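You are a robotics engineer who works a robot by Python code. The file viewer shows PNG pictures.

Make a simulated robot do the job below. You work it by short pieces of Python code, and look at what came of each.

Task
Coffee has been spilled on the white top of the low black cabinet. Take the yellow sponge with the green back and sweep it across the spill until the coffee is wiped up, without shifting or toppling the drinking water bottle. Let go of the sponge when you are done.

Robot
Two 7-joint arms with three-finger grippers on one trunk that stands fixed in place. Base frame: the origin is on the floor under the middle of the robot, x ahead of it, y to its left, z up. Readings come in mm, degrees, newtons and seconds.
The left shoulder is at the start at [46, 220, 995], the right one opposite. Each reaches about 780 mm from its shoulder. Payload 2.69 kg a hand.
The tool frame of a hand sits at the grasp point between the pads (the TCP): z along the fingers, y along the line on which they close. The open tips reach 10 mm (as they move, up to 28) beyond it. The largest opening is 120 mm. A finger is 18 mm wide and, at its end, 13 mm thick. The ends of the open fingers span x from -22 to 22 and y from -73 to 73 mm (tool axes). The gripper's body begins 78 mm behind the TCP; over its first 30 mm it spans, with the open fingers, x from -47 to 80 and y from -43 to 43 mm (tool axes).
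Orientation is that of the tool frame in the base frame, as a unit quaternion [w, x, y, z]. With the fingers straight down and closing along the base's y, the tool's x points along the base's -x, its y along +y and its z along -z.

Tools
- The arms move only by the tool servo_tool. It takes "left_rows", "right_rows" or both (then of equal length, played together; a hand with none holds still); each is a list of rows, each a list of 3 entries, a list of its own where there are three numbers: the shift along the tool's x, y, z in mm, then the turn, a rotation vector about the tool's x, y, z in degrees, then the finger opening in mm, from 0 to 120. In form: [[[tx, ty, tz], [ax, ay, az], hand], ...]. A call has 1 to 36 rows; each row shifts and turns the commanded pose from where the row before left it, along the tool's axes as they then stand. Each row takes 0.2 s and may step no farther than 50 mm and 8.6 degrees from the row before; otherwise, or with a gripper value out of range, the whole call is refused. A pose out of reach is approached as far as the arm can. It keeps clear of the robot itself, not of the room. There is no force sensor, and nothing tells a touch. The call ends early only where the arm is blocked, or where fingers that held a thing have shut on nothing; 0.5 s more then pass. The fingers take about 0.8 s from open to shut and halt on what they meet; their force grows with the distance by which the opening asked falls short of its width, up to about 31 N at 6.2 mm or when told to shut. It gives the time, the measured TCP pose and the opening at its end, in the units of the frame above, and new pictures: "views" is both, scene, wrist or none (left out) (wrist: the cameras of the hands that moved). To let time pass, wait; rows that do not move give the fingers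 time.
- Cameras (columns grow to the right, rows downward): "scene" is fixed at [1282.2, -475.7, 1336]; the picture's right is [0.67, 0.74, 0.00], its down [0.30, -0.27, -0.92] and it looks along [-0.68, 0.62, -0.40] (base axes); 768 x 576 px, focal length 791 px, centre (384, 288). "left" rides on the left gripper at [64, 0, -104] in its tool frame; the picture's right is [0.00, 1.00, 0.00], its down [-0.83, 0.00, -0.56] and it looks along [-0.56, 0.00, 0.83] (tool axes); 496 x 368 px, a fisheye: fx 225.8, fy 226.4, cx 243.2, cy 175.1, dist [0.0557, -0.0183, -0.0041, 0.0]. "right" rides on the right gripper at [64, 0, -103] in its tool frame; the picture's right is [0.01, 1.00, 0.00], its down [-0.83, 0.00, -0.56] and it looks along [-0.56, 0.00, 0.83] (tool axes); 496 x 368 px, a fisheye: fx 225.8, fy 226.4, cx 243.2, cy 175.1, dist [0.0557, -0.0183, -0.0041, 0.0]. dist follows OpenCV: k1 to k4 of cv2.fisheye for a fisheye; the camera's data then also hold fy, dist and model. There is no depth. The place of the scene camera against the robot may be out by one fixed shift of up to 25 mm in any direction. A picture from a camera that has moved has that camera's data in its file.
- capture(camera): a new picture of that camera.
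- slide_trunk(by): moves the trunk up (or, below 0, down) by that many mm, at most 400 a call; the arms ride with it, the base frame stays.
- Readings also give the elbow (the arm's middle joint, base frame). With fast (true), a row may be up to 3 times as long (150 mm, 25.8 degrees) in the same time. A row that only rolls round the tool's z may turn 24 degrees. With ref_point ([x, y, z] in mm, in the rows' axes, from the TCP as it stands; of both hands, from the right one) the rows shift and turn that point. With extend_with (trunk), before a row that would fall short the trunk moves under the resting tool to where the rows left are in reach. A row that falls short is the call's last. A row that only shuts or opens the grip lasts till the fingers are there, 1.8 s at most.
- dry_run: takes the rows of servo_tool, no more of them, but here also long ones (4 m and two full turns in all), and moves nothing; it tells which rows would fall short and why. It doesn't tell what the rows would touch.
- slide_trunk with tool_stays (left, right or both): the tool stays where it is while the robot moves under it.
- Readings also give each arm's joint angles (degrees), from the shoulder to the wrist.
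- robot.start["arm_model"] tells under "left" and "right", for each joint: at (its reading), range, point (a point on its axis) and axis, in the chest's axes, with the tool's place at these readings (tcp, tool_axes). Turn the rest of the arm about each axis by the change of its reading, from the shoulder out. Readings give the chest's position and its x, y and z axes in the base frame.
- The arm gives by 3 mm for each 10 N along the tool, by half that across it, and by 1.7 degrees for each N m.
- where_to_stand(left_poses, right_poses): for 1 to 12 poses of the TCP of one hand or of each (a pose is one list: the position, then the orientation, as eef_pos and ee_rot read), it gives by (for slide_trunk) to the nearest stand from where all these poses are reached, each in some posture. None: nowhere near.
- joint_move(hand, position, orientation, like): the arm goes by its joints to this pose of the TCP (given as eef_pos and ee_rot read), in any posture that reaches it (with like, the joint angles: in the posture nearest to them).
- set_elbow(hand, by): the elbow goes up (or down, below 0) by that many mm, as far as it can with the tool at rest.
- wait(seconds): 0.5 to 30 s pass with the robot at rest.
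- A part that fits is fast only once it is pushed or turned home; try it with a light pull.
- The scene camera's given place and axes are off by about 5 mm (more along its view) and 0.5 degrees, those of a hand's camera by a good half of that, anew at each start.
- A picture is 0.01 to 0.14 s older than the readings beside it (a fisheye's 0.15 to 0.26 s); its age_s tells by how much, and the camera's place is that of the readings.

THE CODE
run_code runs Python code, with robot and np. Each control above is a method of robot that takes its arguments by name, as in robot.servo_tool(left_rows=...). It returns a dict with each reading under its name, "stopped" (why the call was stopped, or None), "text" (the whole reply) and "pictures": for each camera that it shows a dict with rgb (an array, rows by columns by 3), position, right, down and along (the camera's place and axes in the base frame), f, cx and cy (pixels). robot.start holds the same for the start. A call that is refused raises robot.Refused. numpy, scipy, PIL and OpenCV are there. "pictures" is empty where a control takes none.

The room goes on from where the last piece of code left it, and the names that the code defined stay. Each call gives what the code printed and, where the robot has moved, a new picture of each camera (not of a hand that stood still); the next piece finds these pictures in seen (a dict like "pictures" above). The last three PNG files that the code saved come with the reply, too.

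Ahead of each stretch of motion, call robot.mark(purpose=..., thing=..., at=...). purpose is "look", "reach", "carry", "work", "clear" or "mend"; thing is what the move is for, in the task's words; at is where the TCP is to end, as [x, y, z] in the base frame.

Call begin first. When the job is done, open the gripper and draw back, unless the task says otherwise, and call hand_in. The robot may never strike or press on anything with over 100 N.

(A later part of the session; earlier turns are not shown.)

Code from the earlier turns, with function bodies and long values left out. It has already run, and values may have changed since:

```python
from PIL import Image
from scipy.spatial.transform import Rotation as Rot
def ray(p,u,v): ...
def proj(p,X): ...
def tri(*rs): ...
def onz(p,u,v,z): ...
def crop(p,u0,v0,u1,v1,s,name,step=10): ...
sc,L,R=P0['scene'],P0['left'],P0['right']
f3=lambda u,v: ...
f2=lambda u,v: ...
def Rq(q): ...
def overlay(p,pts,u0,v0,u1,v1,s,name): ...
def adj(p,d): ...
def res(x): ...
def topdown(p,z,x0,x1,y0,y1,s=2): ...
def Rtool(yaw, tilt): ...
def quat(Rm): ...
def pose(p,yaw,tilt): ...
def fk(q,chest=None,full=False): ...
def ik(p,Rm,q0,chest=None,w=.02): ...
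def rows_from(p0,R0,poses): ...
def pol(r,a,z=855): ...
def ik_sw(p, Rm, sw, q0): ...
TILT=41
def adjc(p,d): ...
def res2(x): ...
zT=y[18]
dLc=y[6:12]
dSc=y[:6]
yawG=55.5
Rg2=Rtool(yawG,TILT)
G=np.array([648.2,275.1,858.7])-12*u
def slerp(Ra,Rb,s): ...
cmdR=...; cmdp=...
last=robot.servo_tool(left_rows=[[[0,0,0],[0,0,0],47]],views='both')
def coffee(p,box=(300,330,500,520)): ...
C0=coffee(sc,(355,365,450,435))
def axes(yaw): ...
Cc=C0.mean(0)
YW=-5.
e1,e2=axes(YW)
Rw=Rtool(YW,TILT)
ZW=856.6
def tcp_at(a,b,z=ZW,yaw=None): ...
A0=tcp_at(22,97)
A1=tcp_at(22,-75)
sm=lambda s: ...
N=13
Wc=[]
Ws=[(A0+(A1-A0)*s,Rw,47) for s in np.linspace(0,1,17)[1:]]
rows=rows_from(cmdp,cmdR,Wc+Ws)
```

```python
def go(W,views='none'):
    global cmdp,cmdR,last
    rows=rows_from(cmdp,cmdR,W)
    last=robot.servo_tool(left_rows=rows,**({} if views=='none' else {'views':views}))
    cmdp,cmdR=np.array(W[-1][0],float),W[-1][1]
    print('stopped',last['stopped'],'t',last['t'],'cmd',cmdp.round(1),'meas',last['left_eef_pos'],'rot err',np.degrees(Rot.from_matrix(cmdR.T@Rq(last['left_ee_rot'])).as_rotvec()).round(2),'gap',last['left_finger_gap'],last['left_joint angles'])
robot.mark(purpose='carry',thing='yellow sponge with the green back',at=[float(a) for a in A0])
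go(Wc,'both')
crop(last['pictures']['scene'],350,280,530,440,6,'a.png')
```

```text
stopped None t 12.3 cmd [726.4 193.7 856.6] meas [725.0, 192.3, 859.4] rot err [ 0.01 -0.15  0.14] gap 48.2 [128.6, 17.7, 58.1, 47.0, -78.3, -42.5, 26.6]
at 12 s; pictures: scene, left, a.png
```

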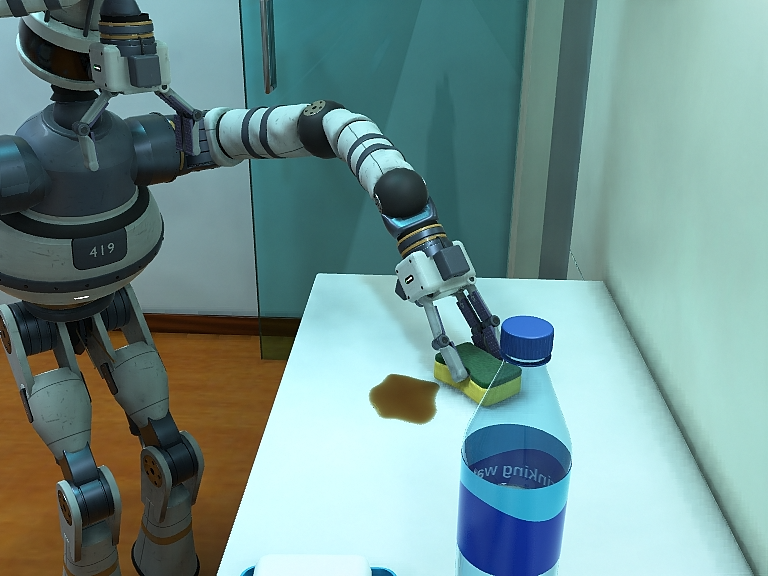

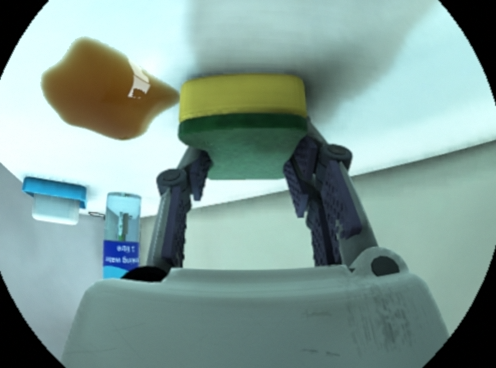

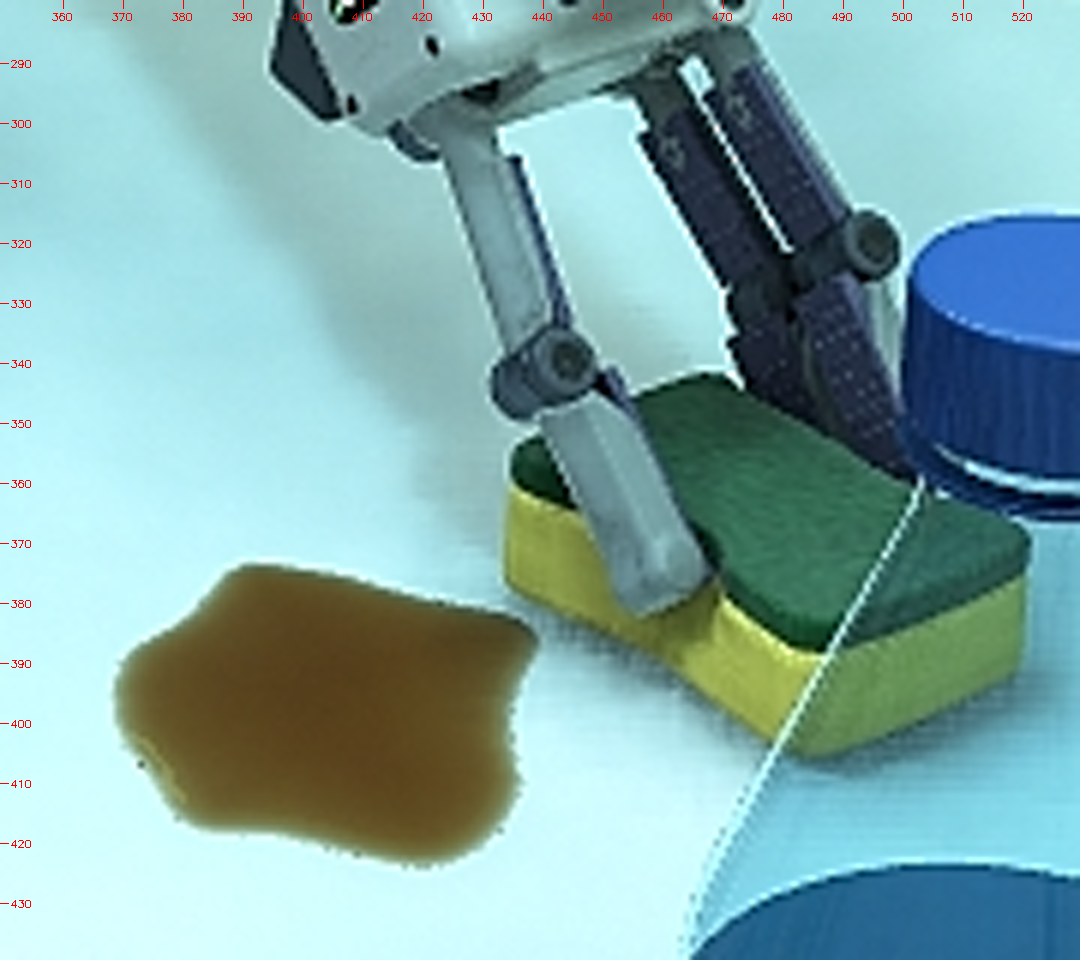

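```python
def prof(n):
    v=np.minimum(1,np.minimum(np.arange(1,n+1),np.arange(n,0,-1))/2.5);return np.cumsum(v)/v.sum()
robot.mark(purpose='work',thing='coffee spill',at=[float(a) for a in A1])
go([(A0+(A1-A0)*s,Rw,47) for s in prof(20)],'both')
crop(last['pictures']['scene'],280,300,500,480,5,'a.png')
```

```text
stopped None t 16.7 cmd [711.4  22.3 856.6] meas [711.6, 24.4, 856.1] rot err [-0.5  -0.13  0.09] gap 48.9 [125.7, -7.0, 56.7, 31.6, -78.8, -48.5, 38.5]
at 17 s; pictures: scene, left, a.png
```

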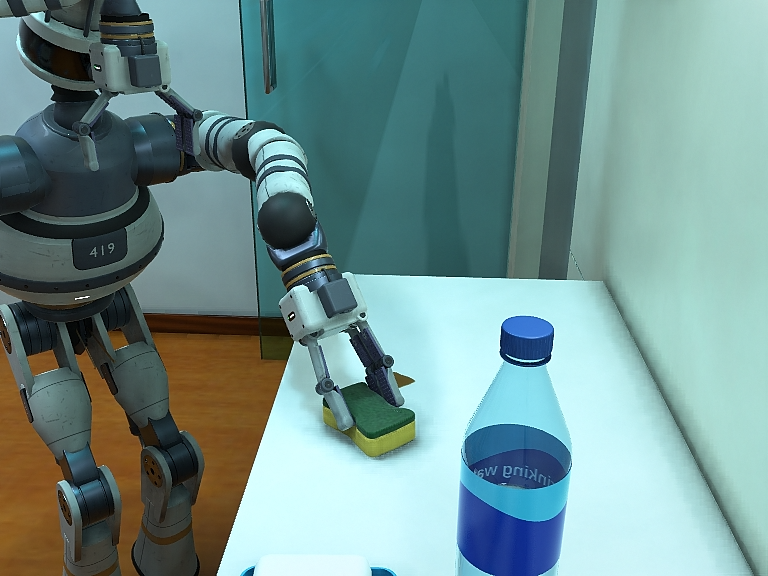

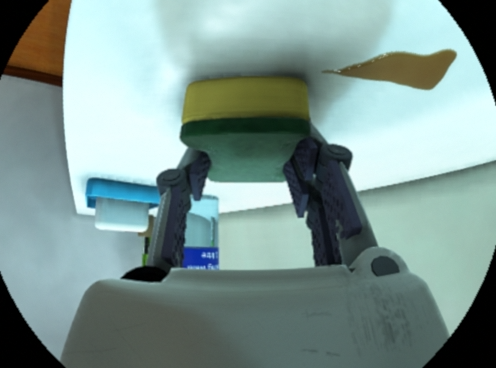

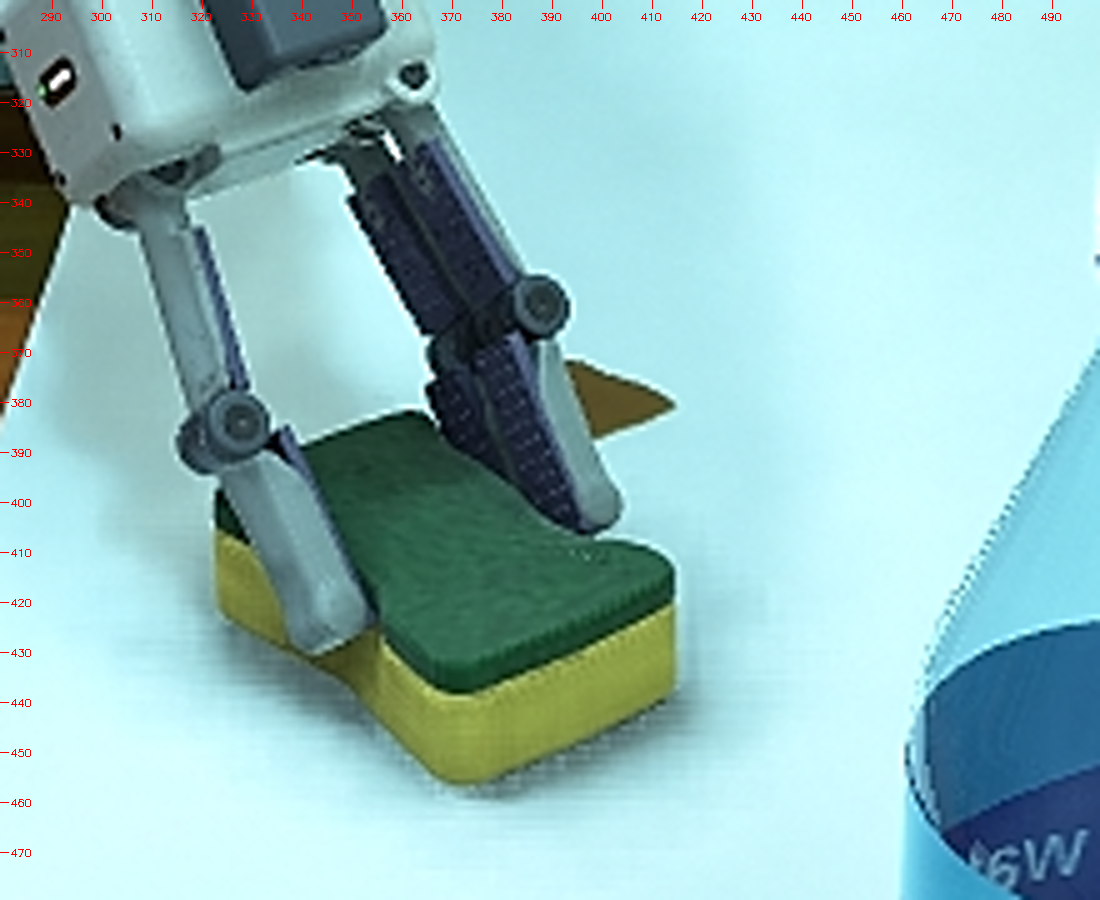

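```python
Lc=adjc(last['pictures']['left'],dLc)
im=Lc['rgb'].astype(int);m=(im[...,0]-im[...,2])>25;m[:, :318]=0;m[110:]=0;m[:35]=0;m[:,470:]=0
vs,us=np.nonzero(m);C1=np.array([onz(Lc,a,b,zT) for a,b in zip(us,vs)])
ext=[(((C1-Cc)@e).min(),((C1-Cc)@e).max()) for e in(e1,e2)];print(ext)
aB=-28;bB=ext[1][1]+36
from scipy.interpolate import PchipInterpolator
def path(ab,n):
    ab=np.array(ab,float);d=np.r_[0,np.cumsum(np.linalg.norm(np.diff(ab,axis=0),axis=1))]
    return PchipInterpolator(d/d[-1],ab)(prof(n))
W=[(tcp_at(a,b),Rw,47) for a,b in path([(22,-75),(-8,-75),(-22,-69),(aB,-52),(aB,bB)],22)]
d=robot.dry_run(left_rows=rows_from(cmdp,cmdR,W))['text'];print(d)
if d.startswith('every') and ext[0][0]>aB-42:
    robot.mark(purpose='work',thing='coffee spill',at=[float(a) for a in W[-1][0]])
    go(W,'both');crop(last['pictures']['scene'],280,300,500,480,5,'a.png')
    Image.fromarray(last['pictures']['left']['rgb']).resize((1488,1104),Image.LANCZOS).save('b.png')
```

```text
[(np.float64(-59.99217016282689), np.float64(-26.51770109995307)), (np.float64(-29.09144068462031), np.float64(32.486840572319736))]
every row is in reach
stopped None t 21.4 cmd [674.1 169.6 856.6] meas [673.5, 169.5, 857.3] rot err [ 0.01 -0.15  0.14] gap 48.3 [139.8, 22.3, 47.9, 72.5, -88.1, -37.9, 49.9]
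at 21 s; pictures: scene, left, a.png, b.png
```

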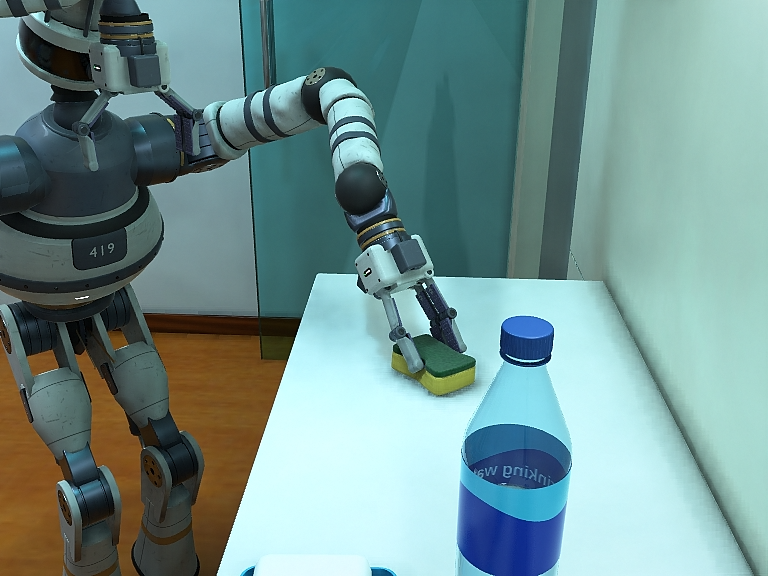

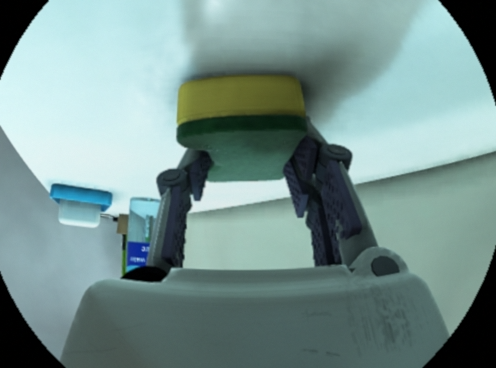

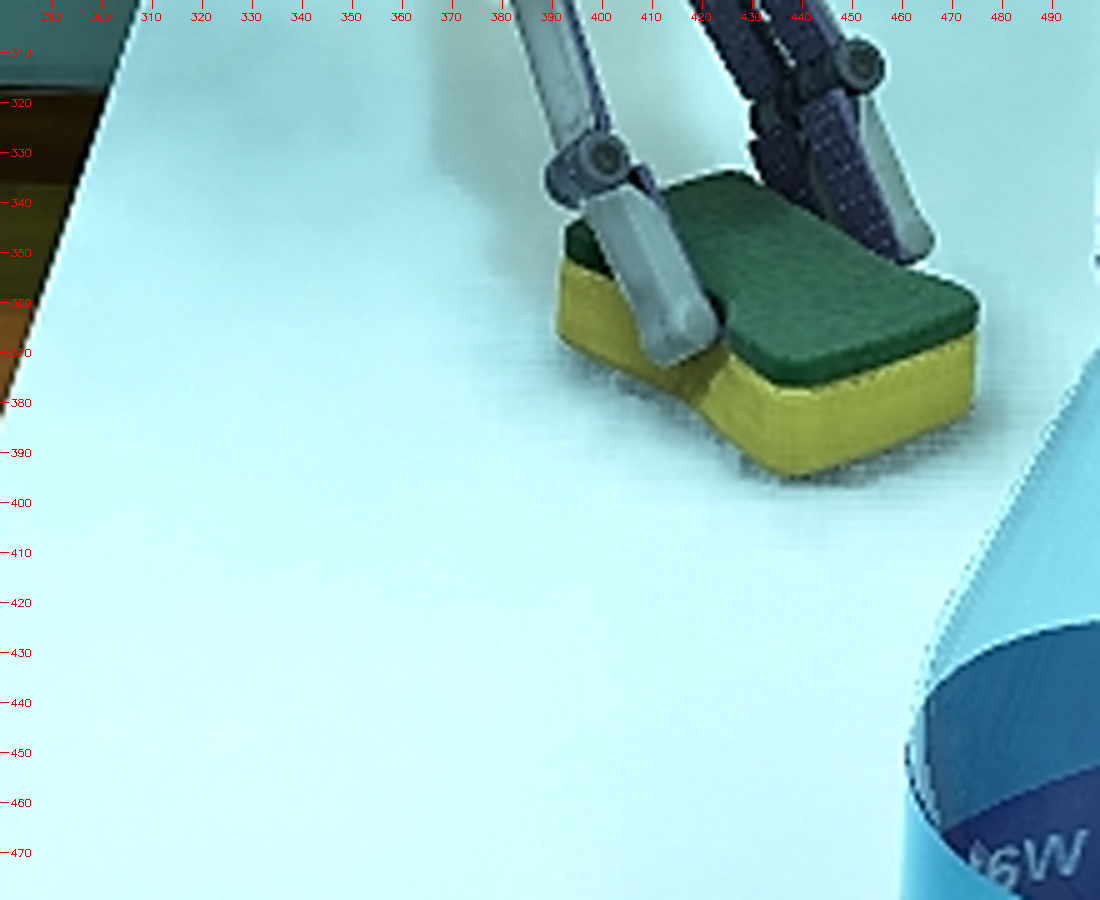

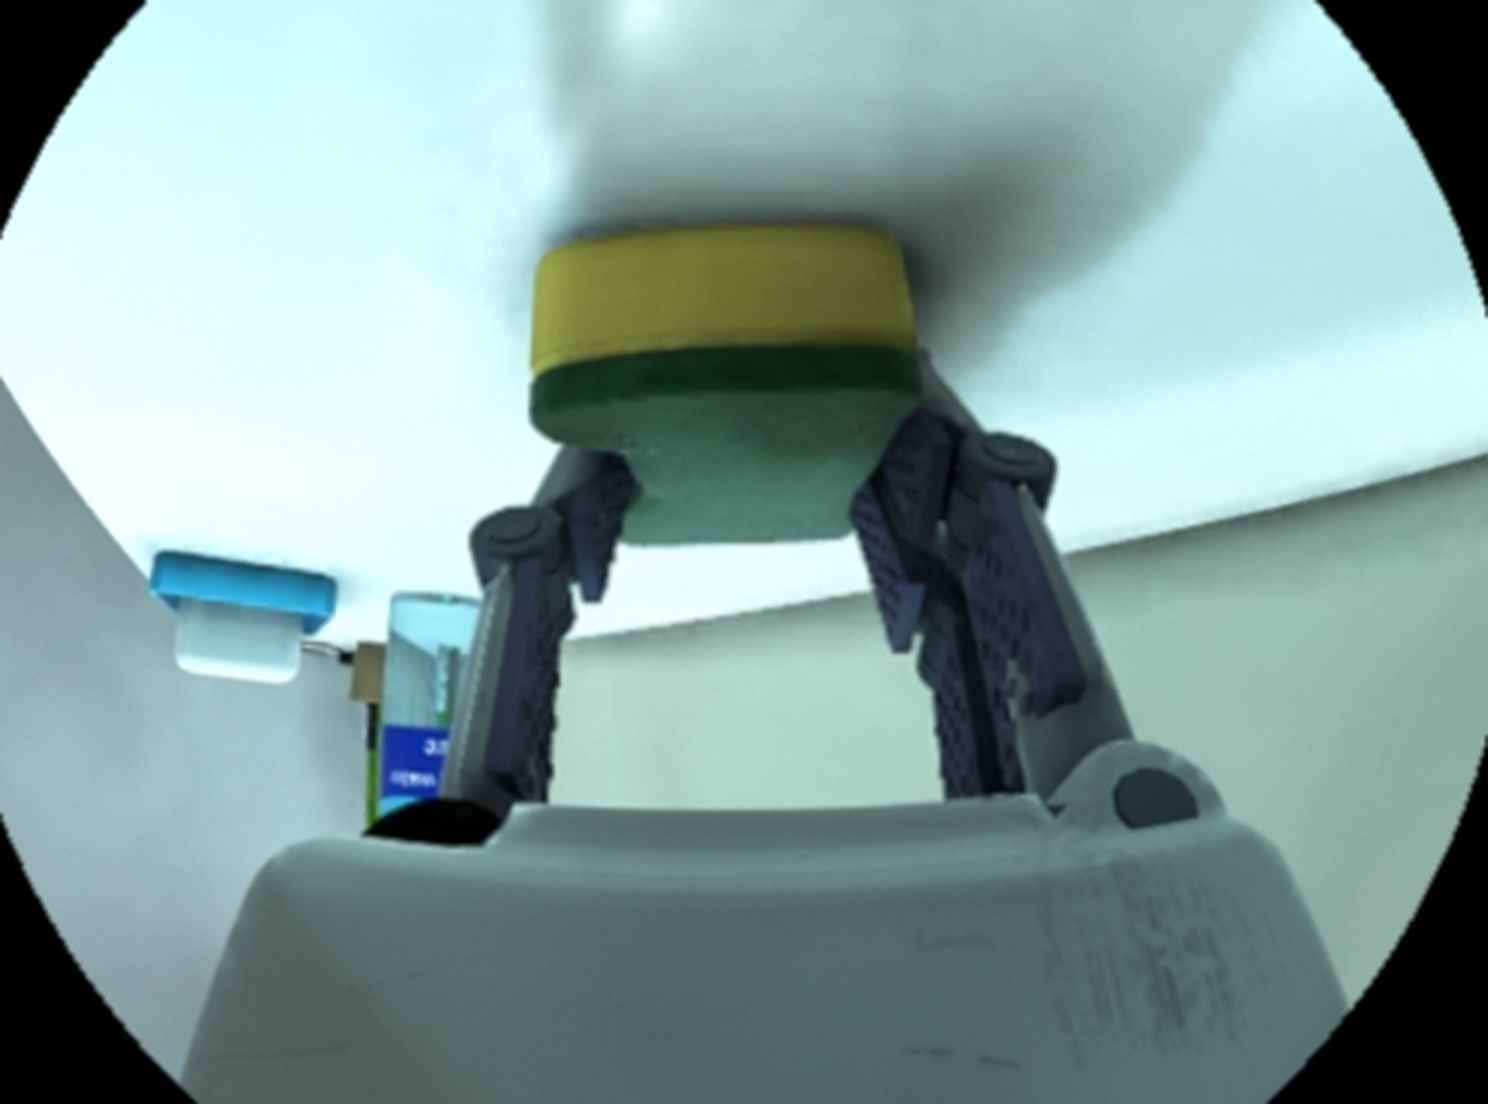

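```python
Gp=G.copy();Gp[2]=858.0
N=13;W=[]
for i in range(1,N+1):
    s=i/N;h=sm(np.clip((s-.04)/.90,0,1))
    p=cmdp+(Gp-cmdp)*h;p[2]+=25*np.sin(np.pi*s)**.9 if i<N else 0
    W.append((p,Rtool(YW+(yawG-YW)*h,TILT),47))
d=robot.dry_run(left_rows=rows_from(cmdp,cmdR,W))['text'];print(d)
if d.startswith('every'):
    robot.mark(purpose='carry',thing='yellow sponge with the green back',at=[float(a) for a in Gp])
    go(W,'both');crop(last['pictures']['scene'],280,290,520,480,5,'a.png')
    Image.fromarray(last['pictures']['left']['rgb']).resize((1488,1104),Image.LANCZOS).save('b.png')
    pr_=robot.capture(camera='right')['pictures']['right'];crop(pr_,220,180,380,285,7,'c.png')
```

```text
every row is in reach
stopped None t 24.6 cmd [641.4 265.2 858. ] meas [640.2, 265.3, 857.5] rot err [-0.14 -0.12  0.18] gap 48.3 [138.8, 8.7, 37.8, 57.3, -84.1, -70.3, 98.2]
at 25 s; pictures: scene, left, a.png, b.png, c.png
```

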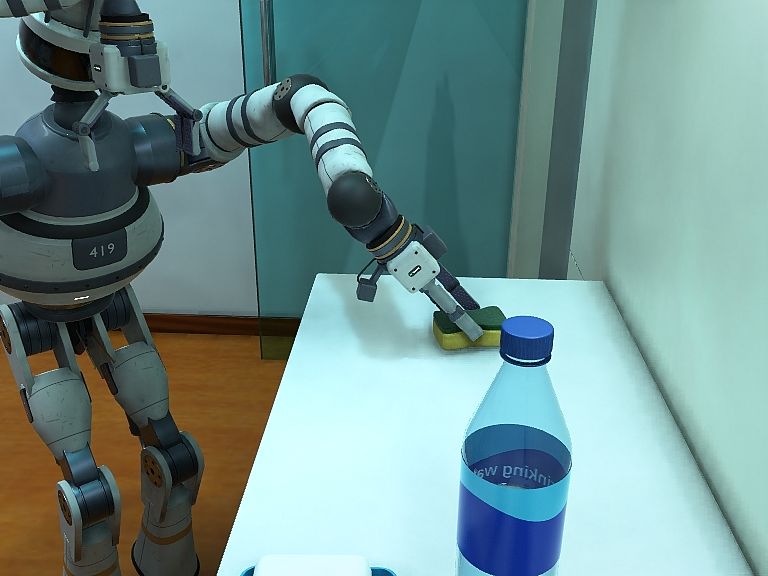

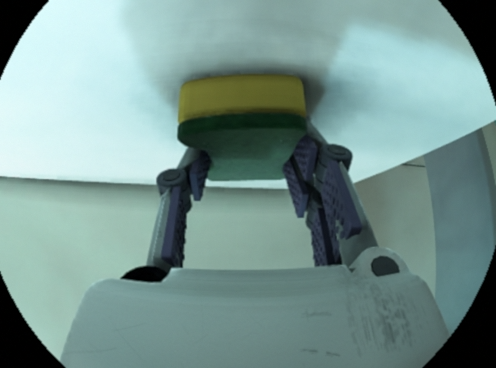

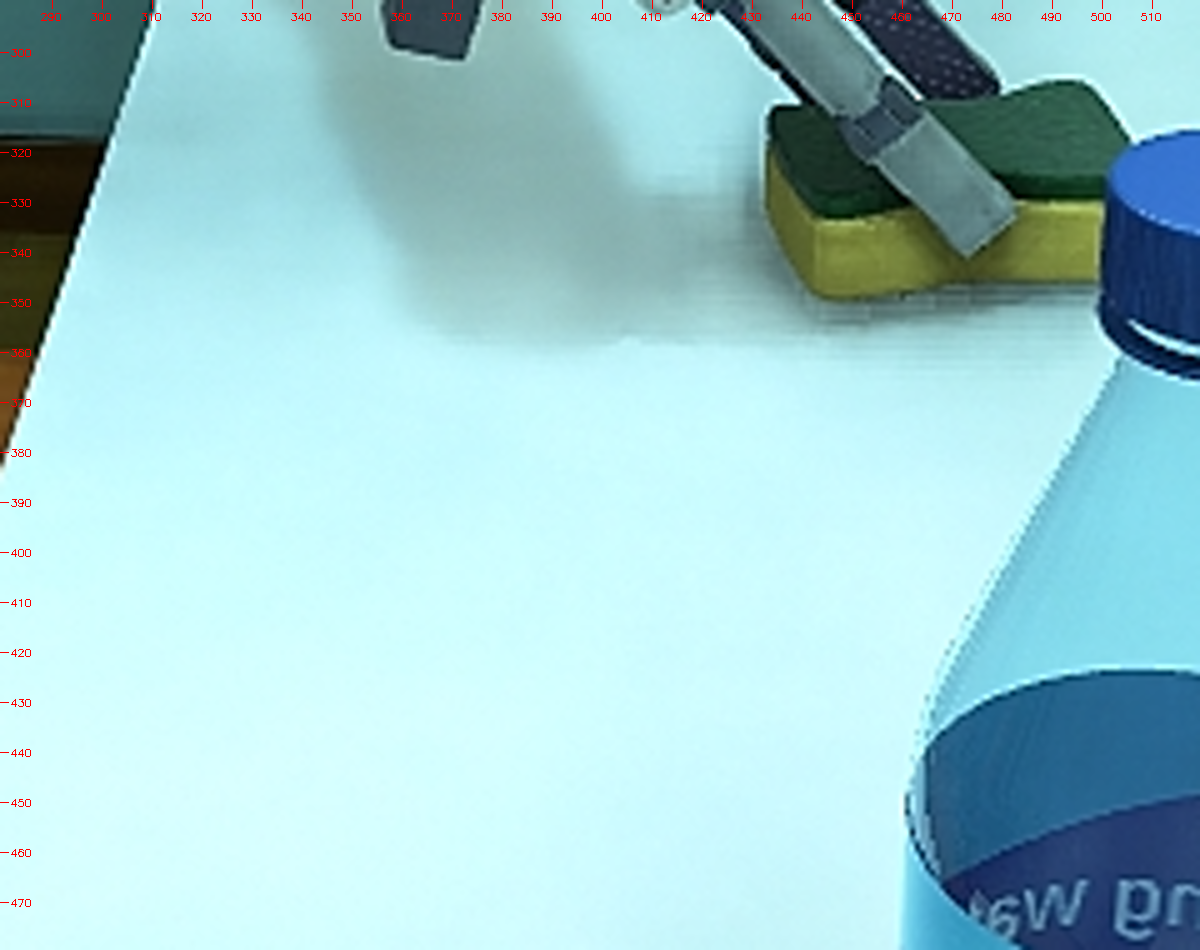

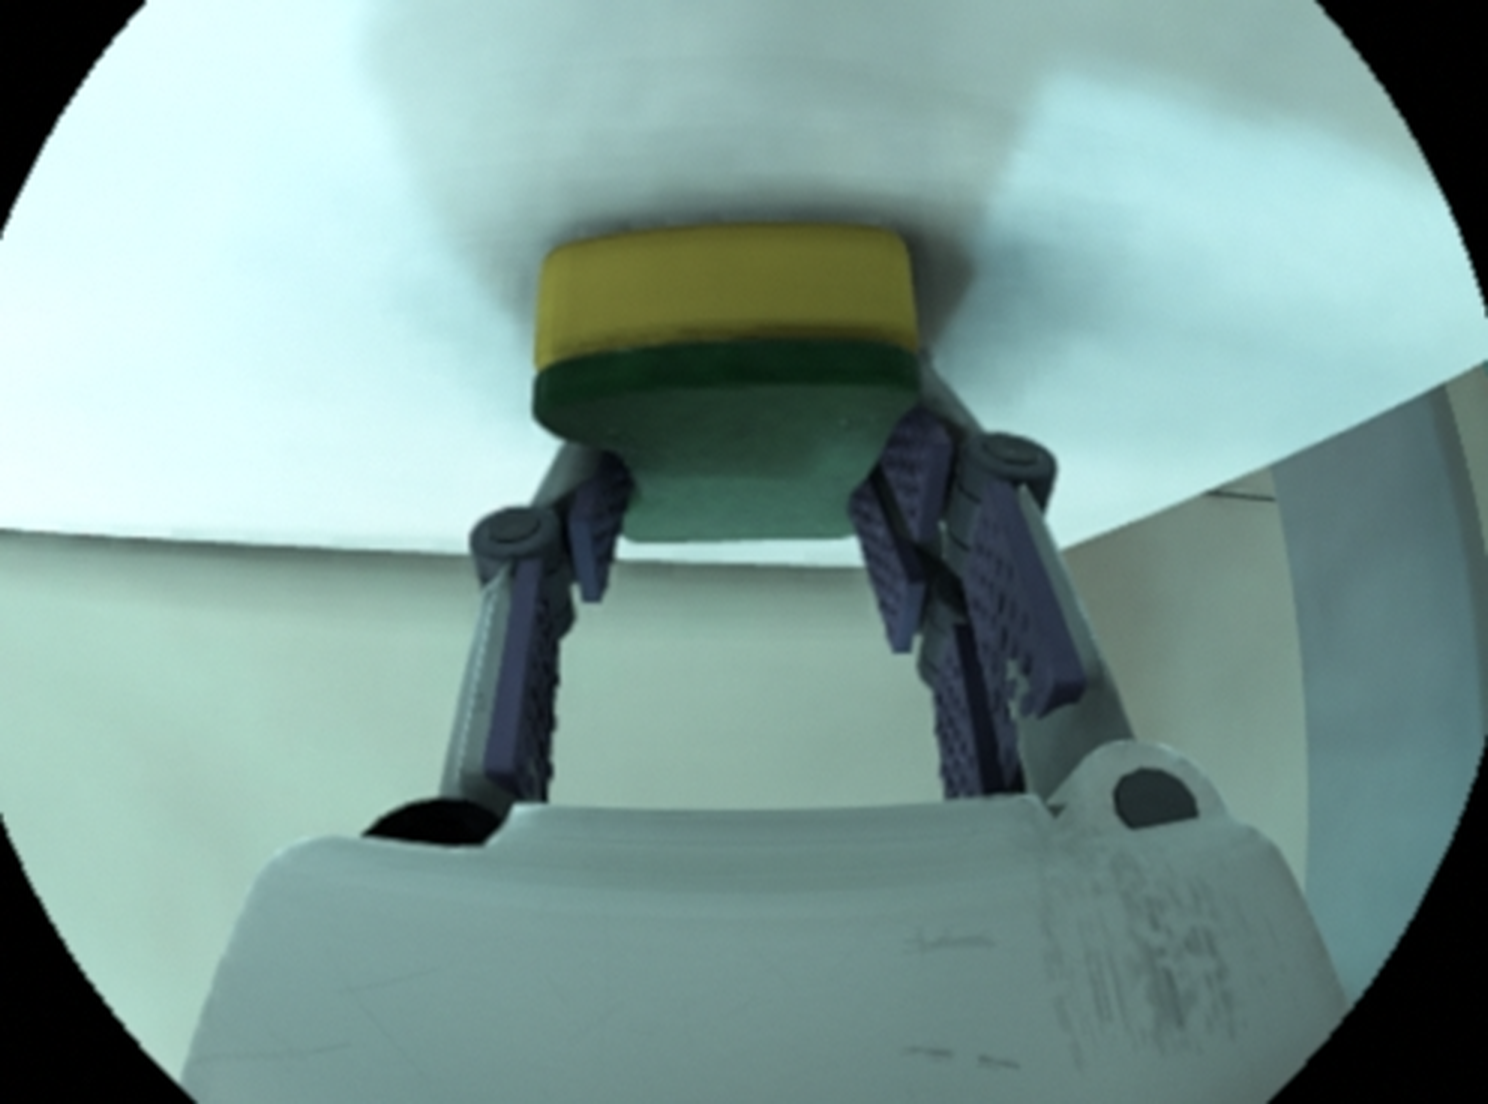

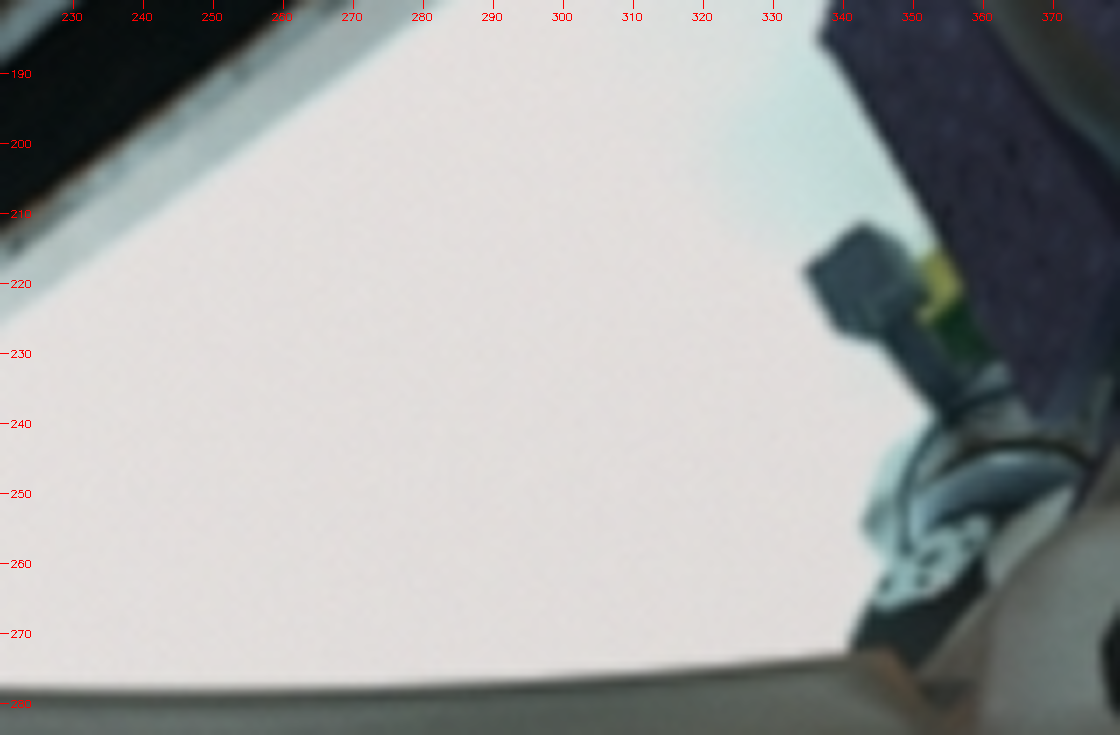

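```python
End=Gp-120*Rg2[:,2]+np.array([0,0,25])
W=[(cmdp,cmdR,92)]+[(cmdp+(End-cmdp)*s,cmdR,g) for s,g in zip(prof(7),[100,110,120,120,120,120,120])]
rows=rows_from(cmdp,cmdR,W);rows[0][0]=[0,0,0];rows[0][1]=[0,0,0]
d=robot.dry_run(left_rows=rows)['text'];print(d)
if d.startswith('every'):
    robot.mark(purpose='clear',thing='yellow sponge with the green back',at=[float(a) for a in End])
    last=robot.servo_tool(left_rows=rows,views='both');print(last['text'])
    Image.fromarray(np.hstack([sc['rgb'][260:,210:640],last['pictures']['scene']['rgb'][260:,210:640]])).resize((1720,632),Image.LANCZOS).save('a.png')
```

```text
every row is in reach
t: 27.3
left_eef_pos: [595.3, 200.0, 973.5]
left_ee_rot: [0.31, -0.436, 0.829, 0.164]
left_finger_gap: 119.9
left_joint angles: [152.8, 4.4, 43.6, 61.7, -76.7, -83.2, 96.9]
left_elbow: [284.6, 221.2, 1163.1]
right_eef_pos: [342.4, -29.7, 1070.4]
right_ee_rot: [0.002, 0.0, 1.0, 0.001]
right_finger_gap: 119.7
right_joint angles: [169.6, 13.4, 74.6, 82.0, -36.9, -98.3, 64.9]
right_elbow: [213.4, -263.1, 1232.8]
left joints allow a turn about the tool's z of: [270.0, -80.0]
trunk travel left (down, up): [-364.0, 74.0]
chest position: [28.3, -0.0, 1003.1]
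chest axes: [[0.9147, 0.0, -0.4041], [0.0, 1.0, 0.0], [0.4041, 0.0, 0.9147]]
at 27 s; pictures: scene, left, a.png
```

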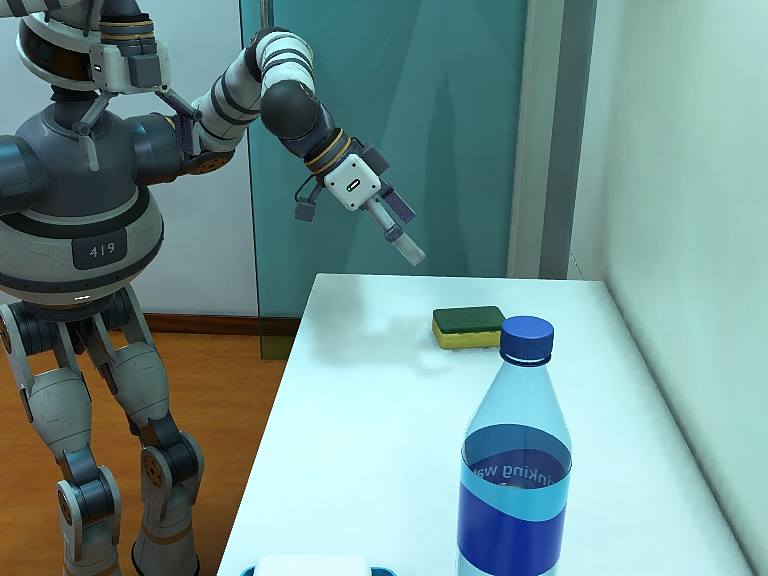

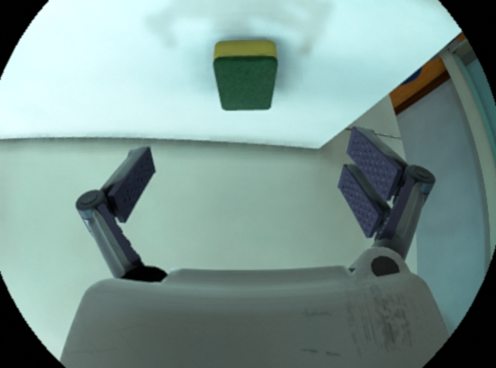

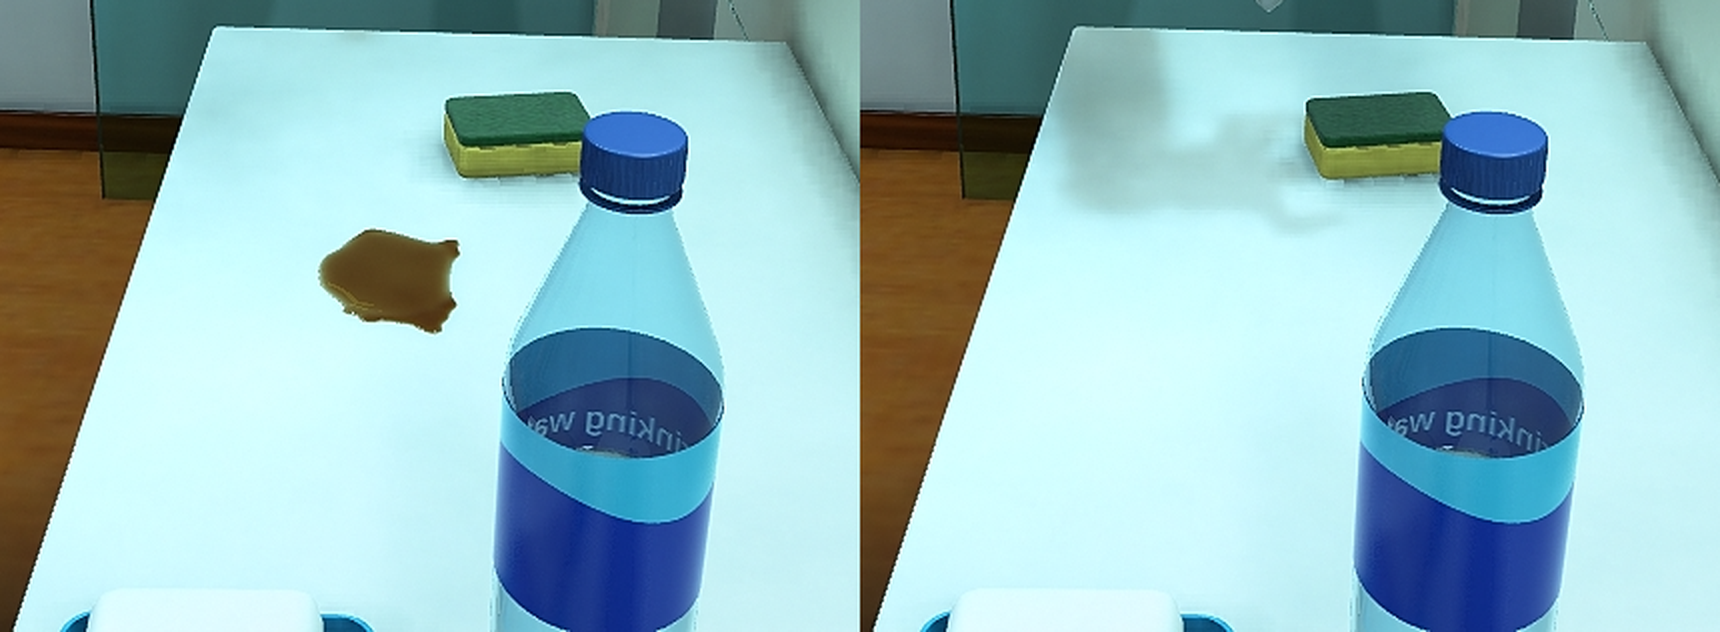

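Request:
hand_in()

```text
Handed in.
```

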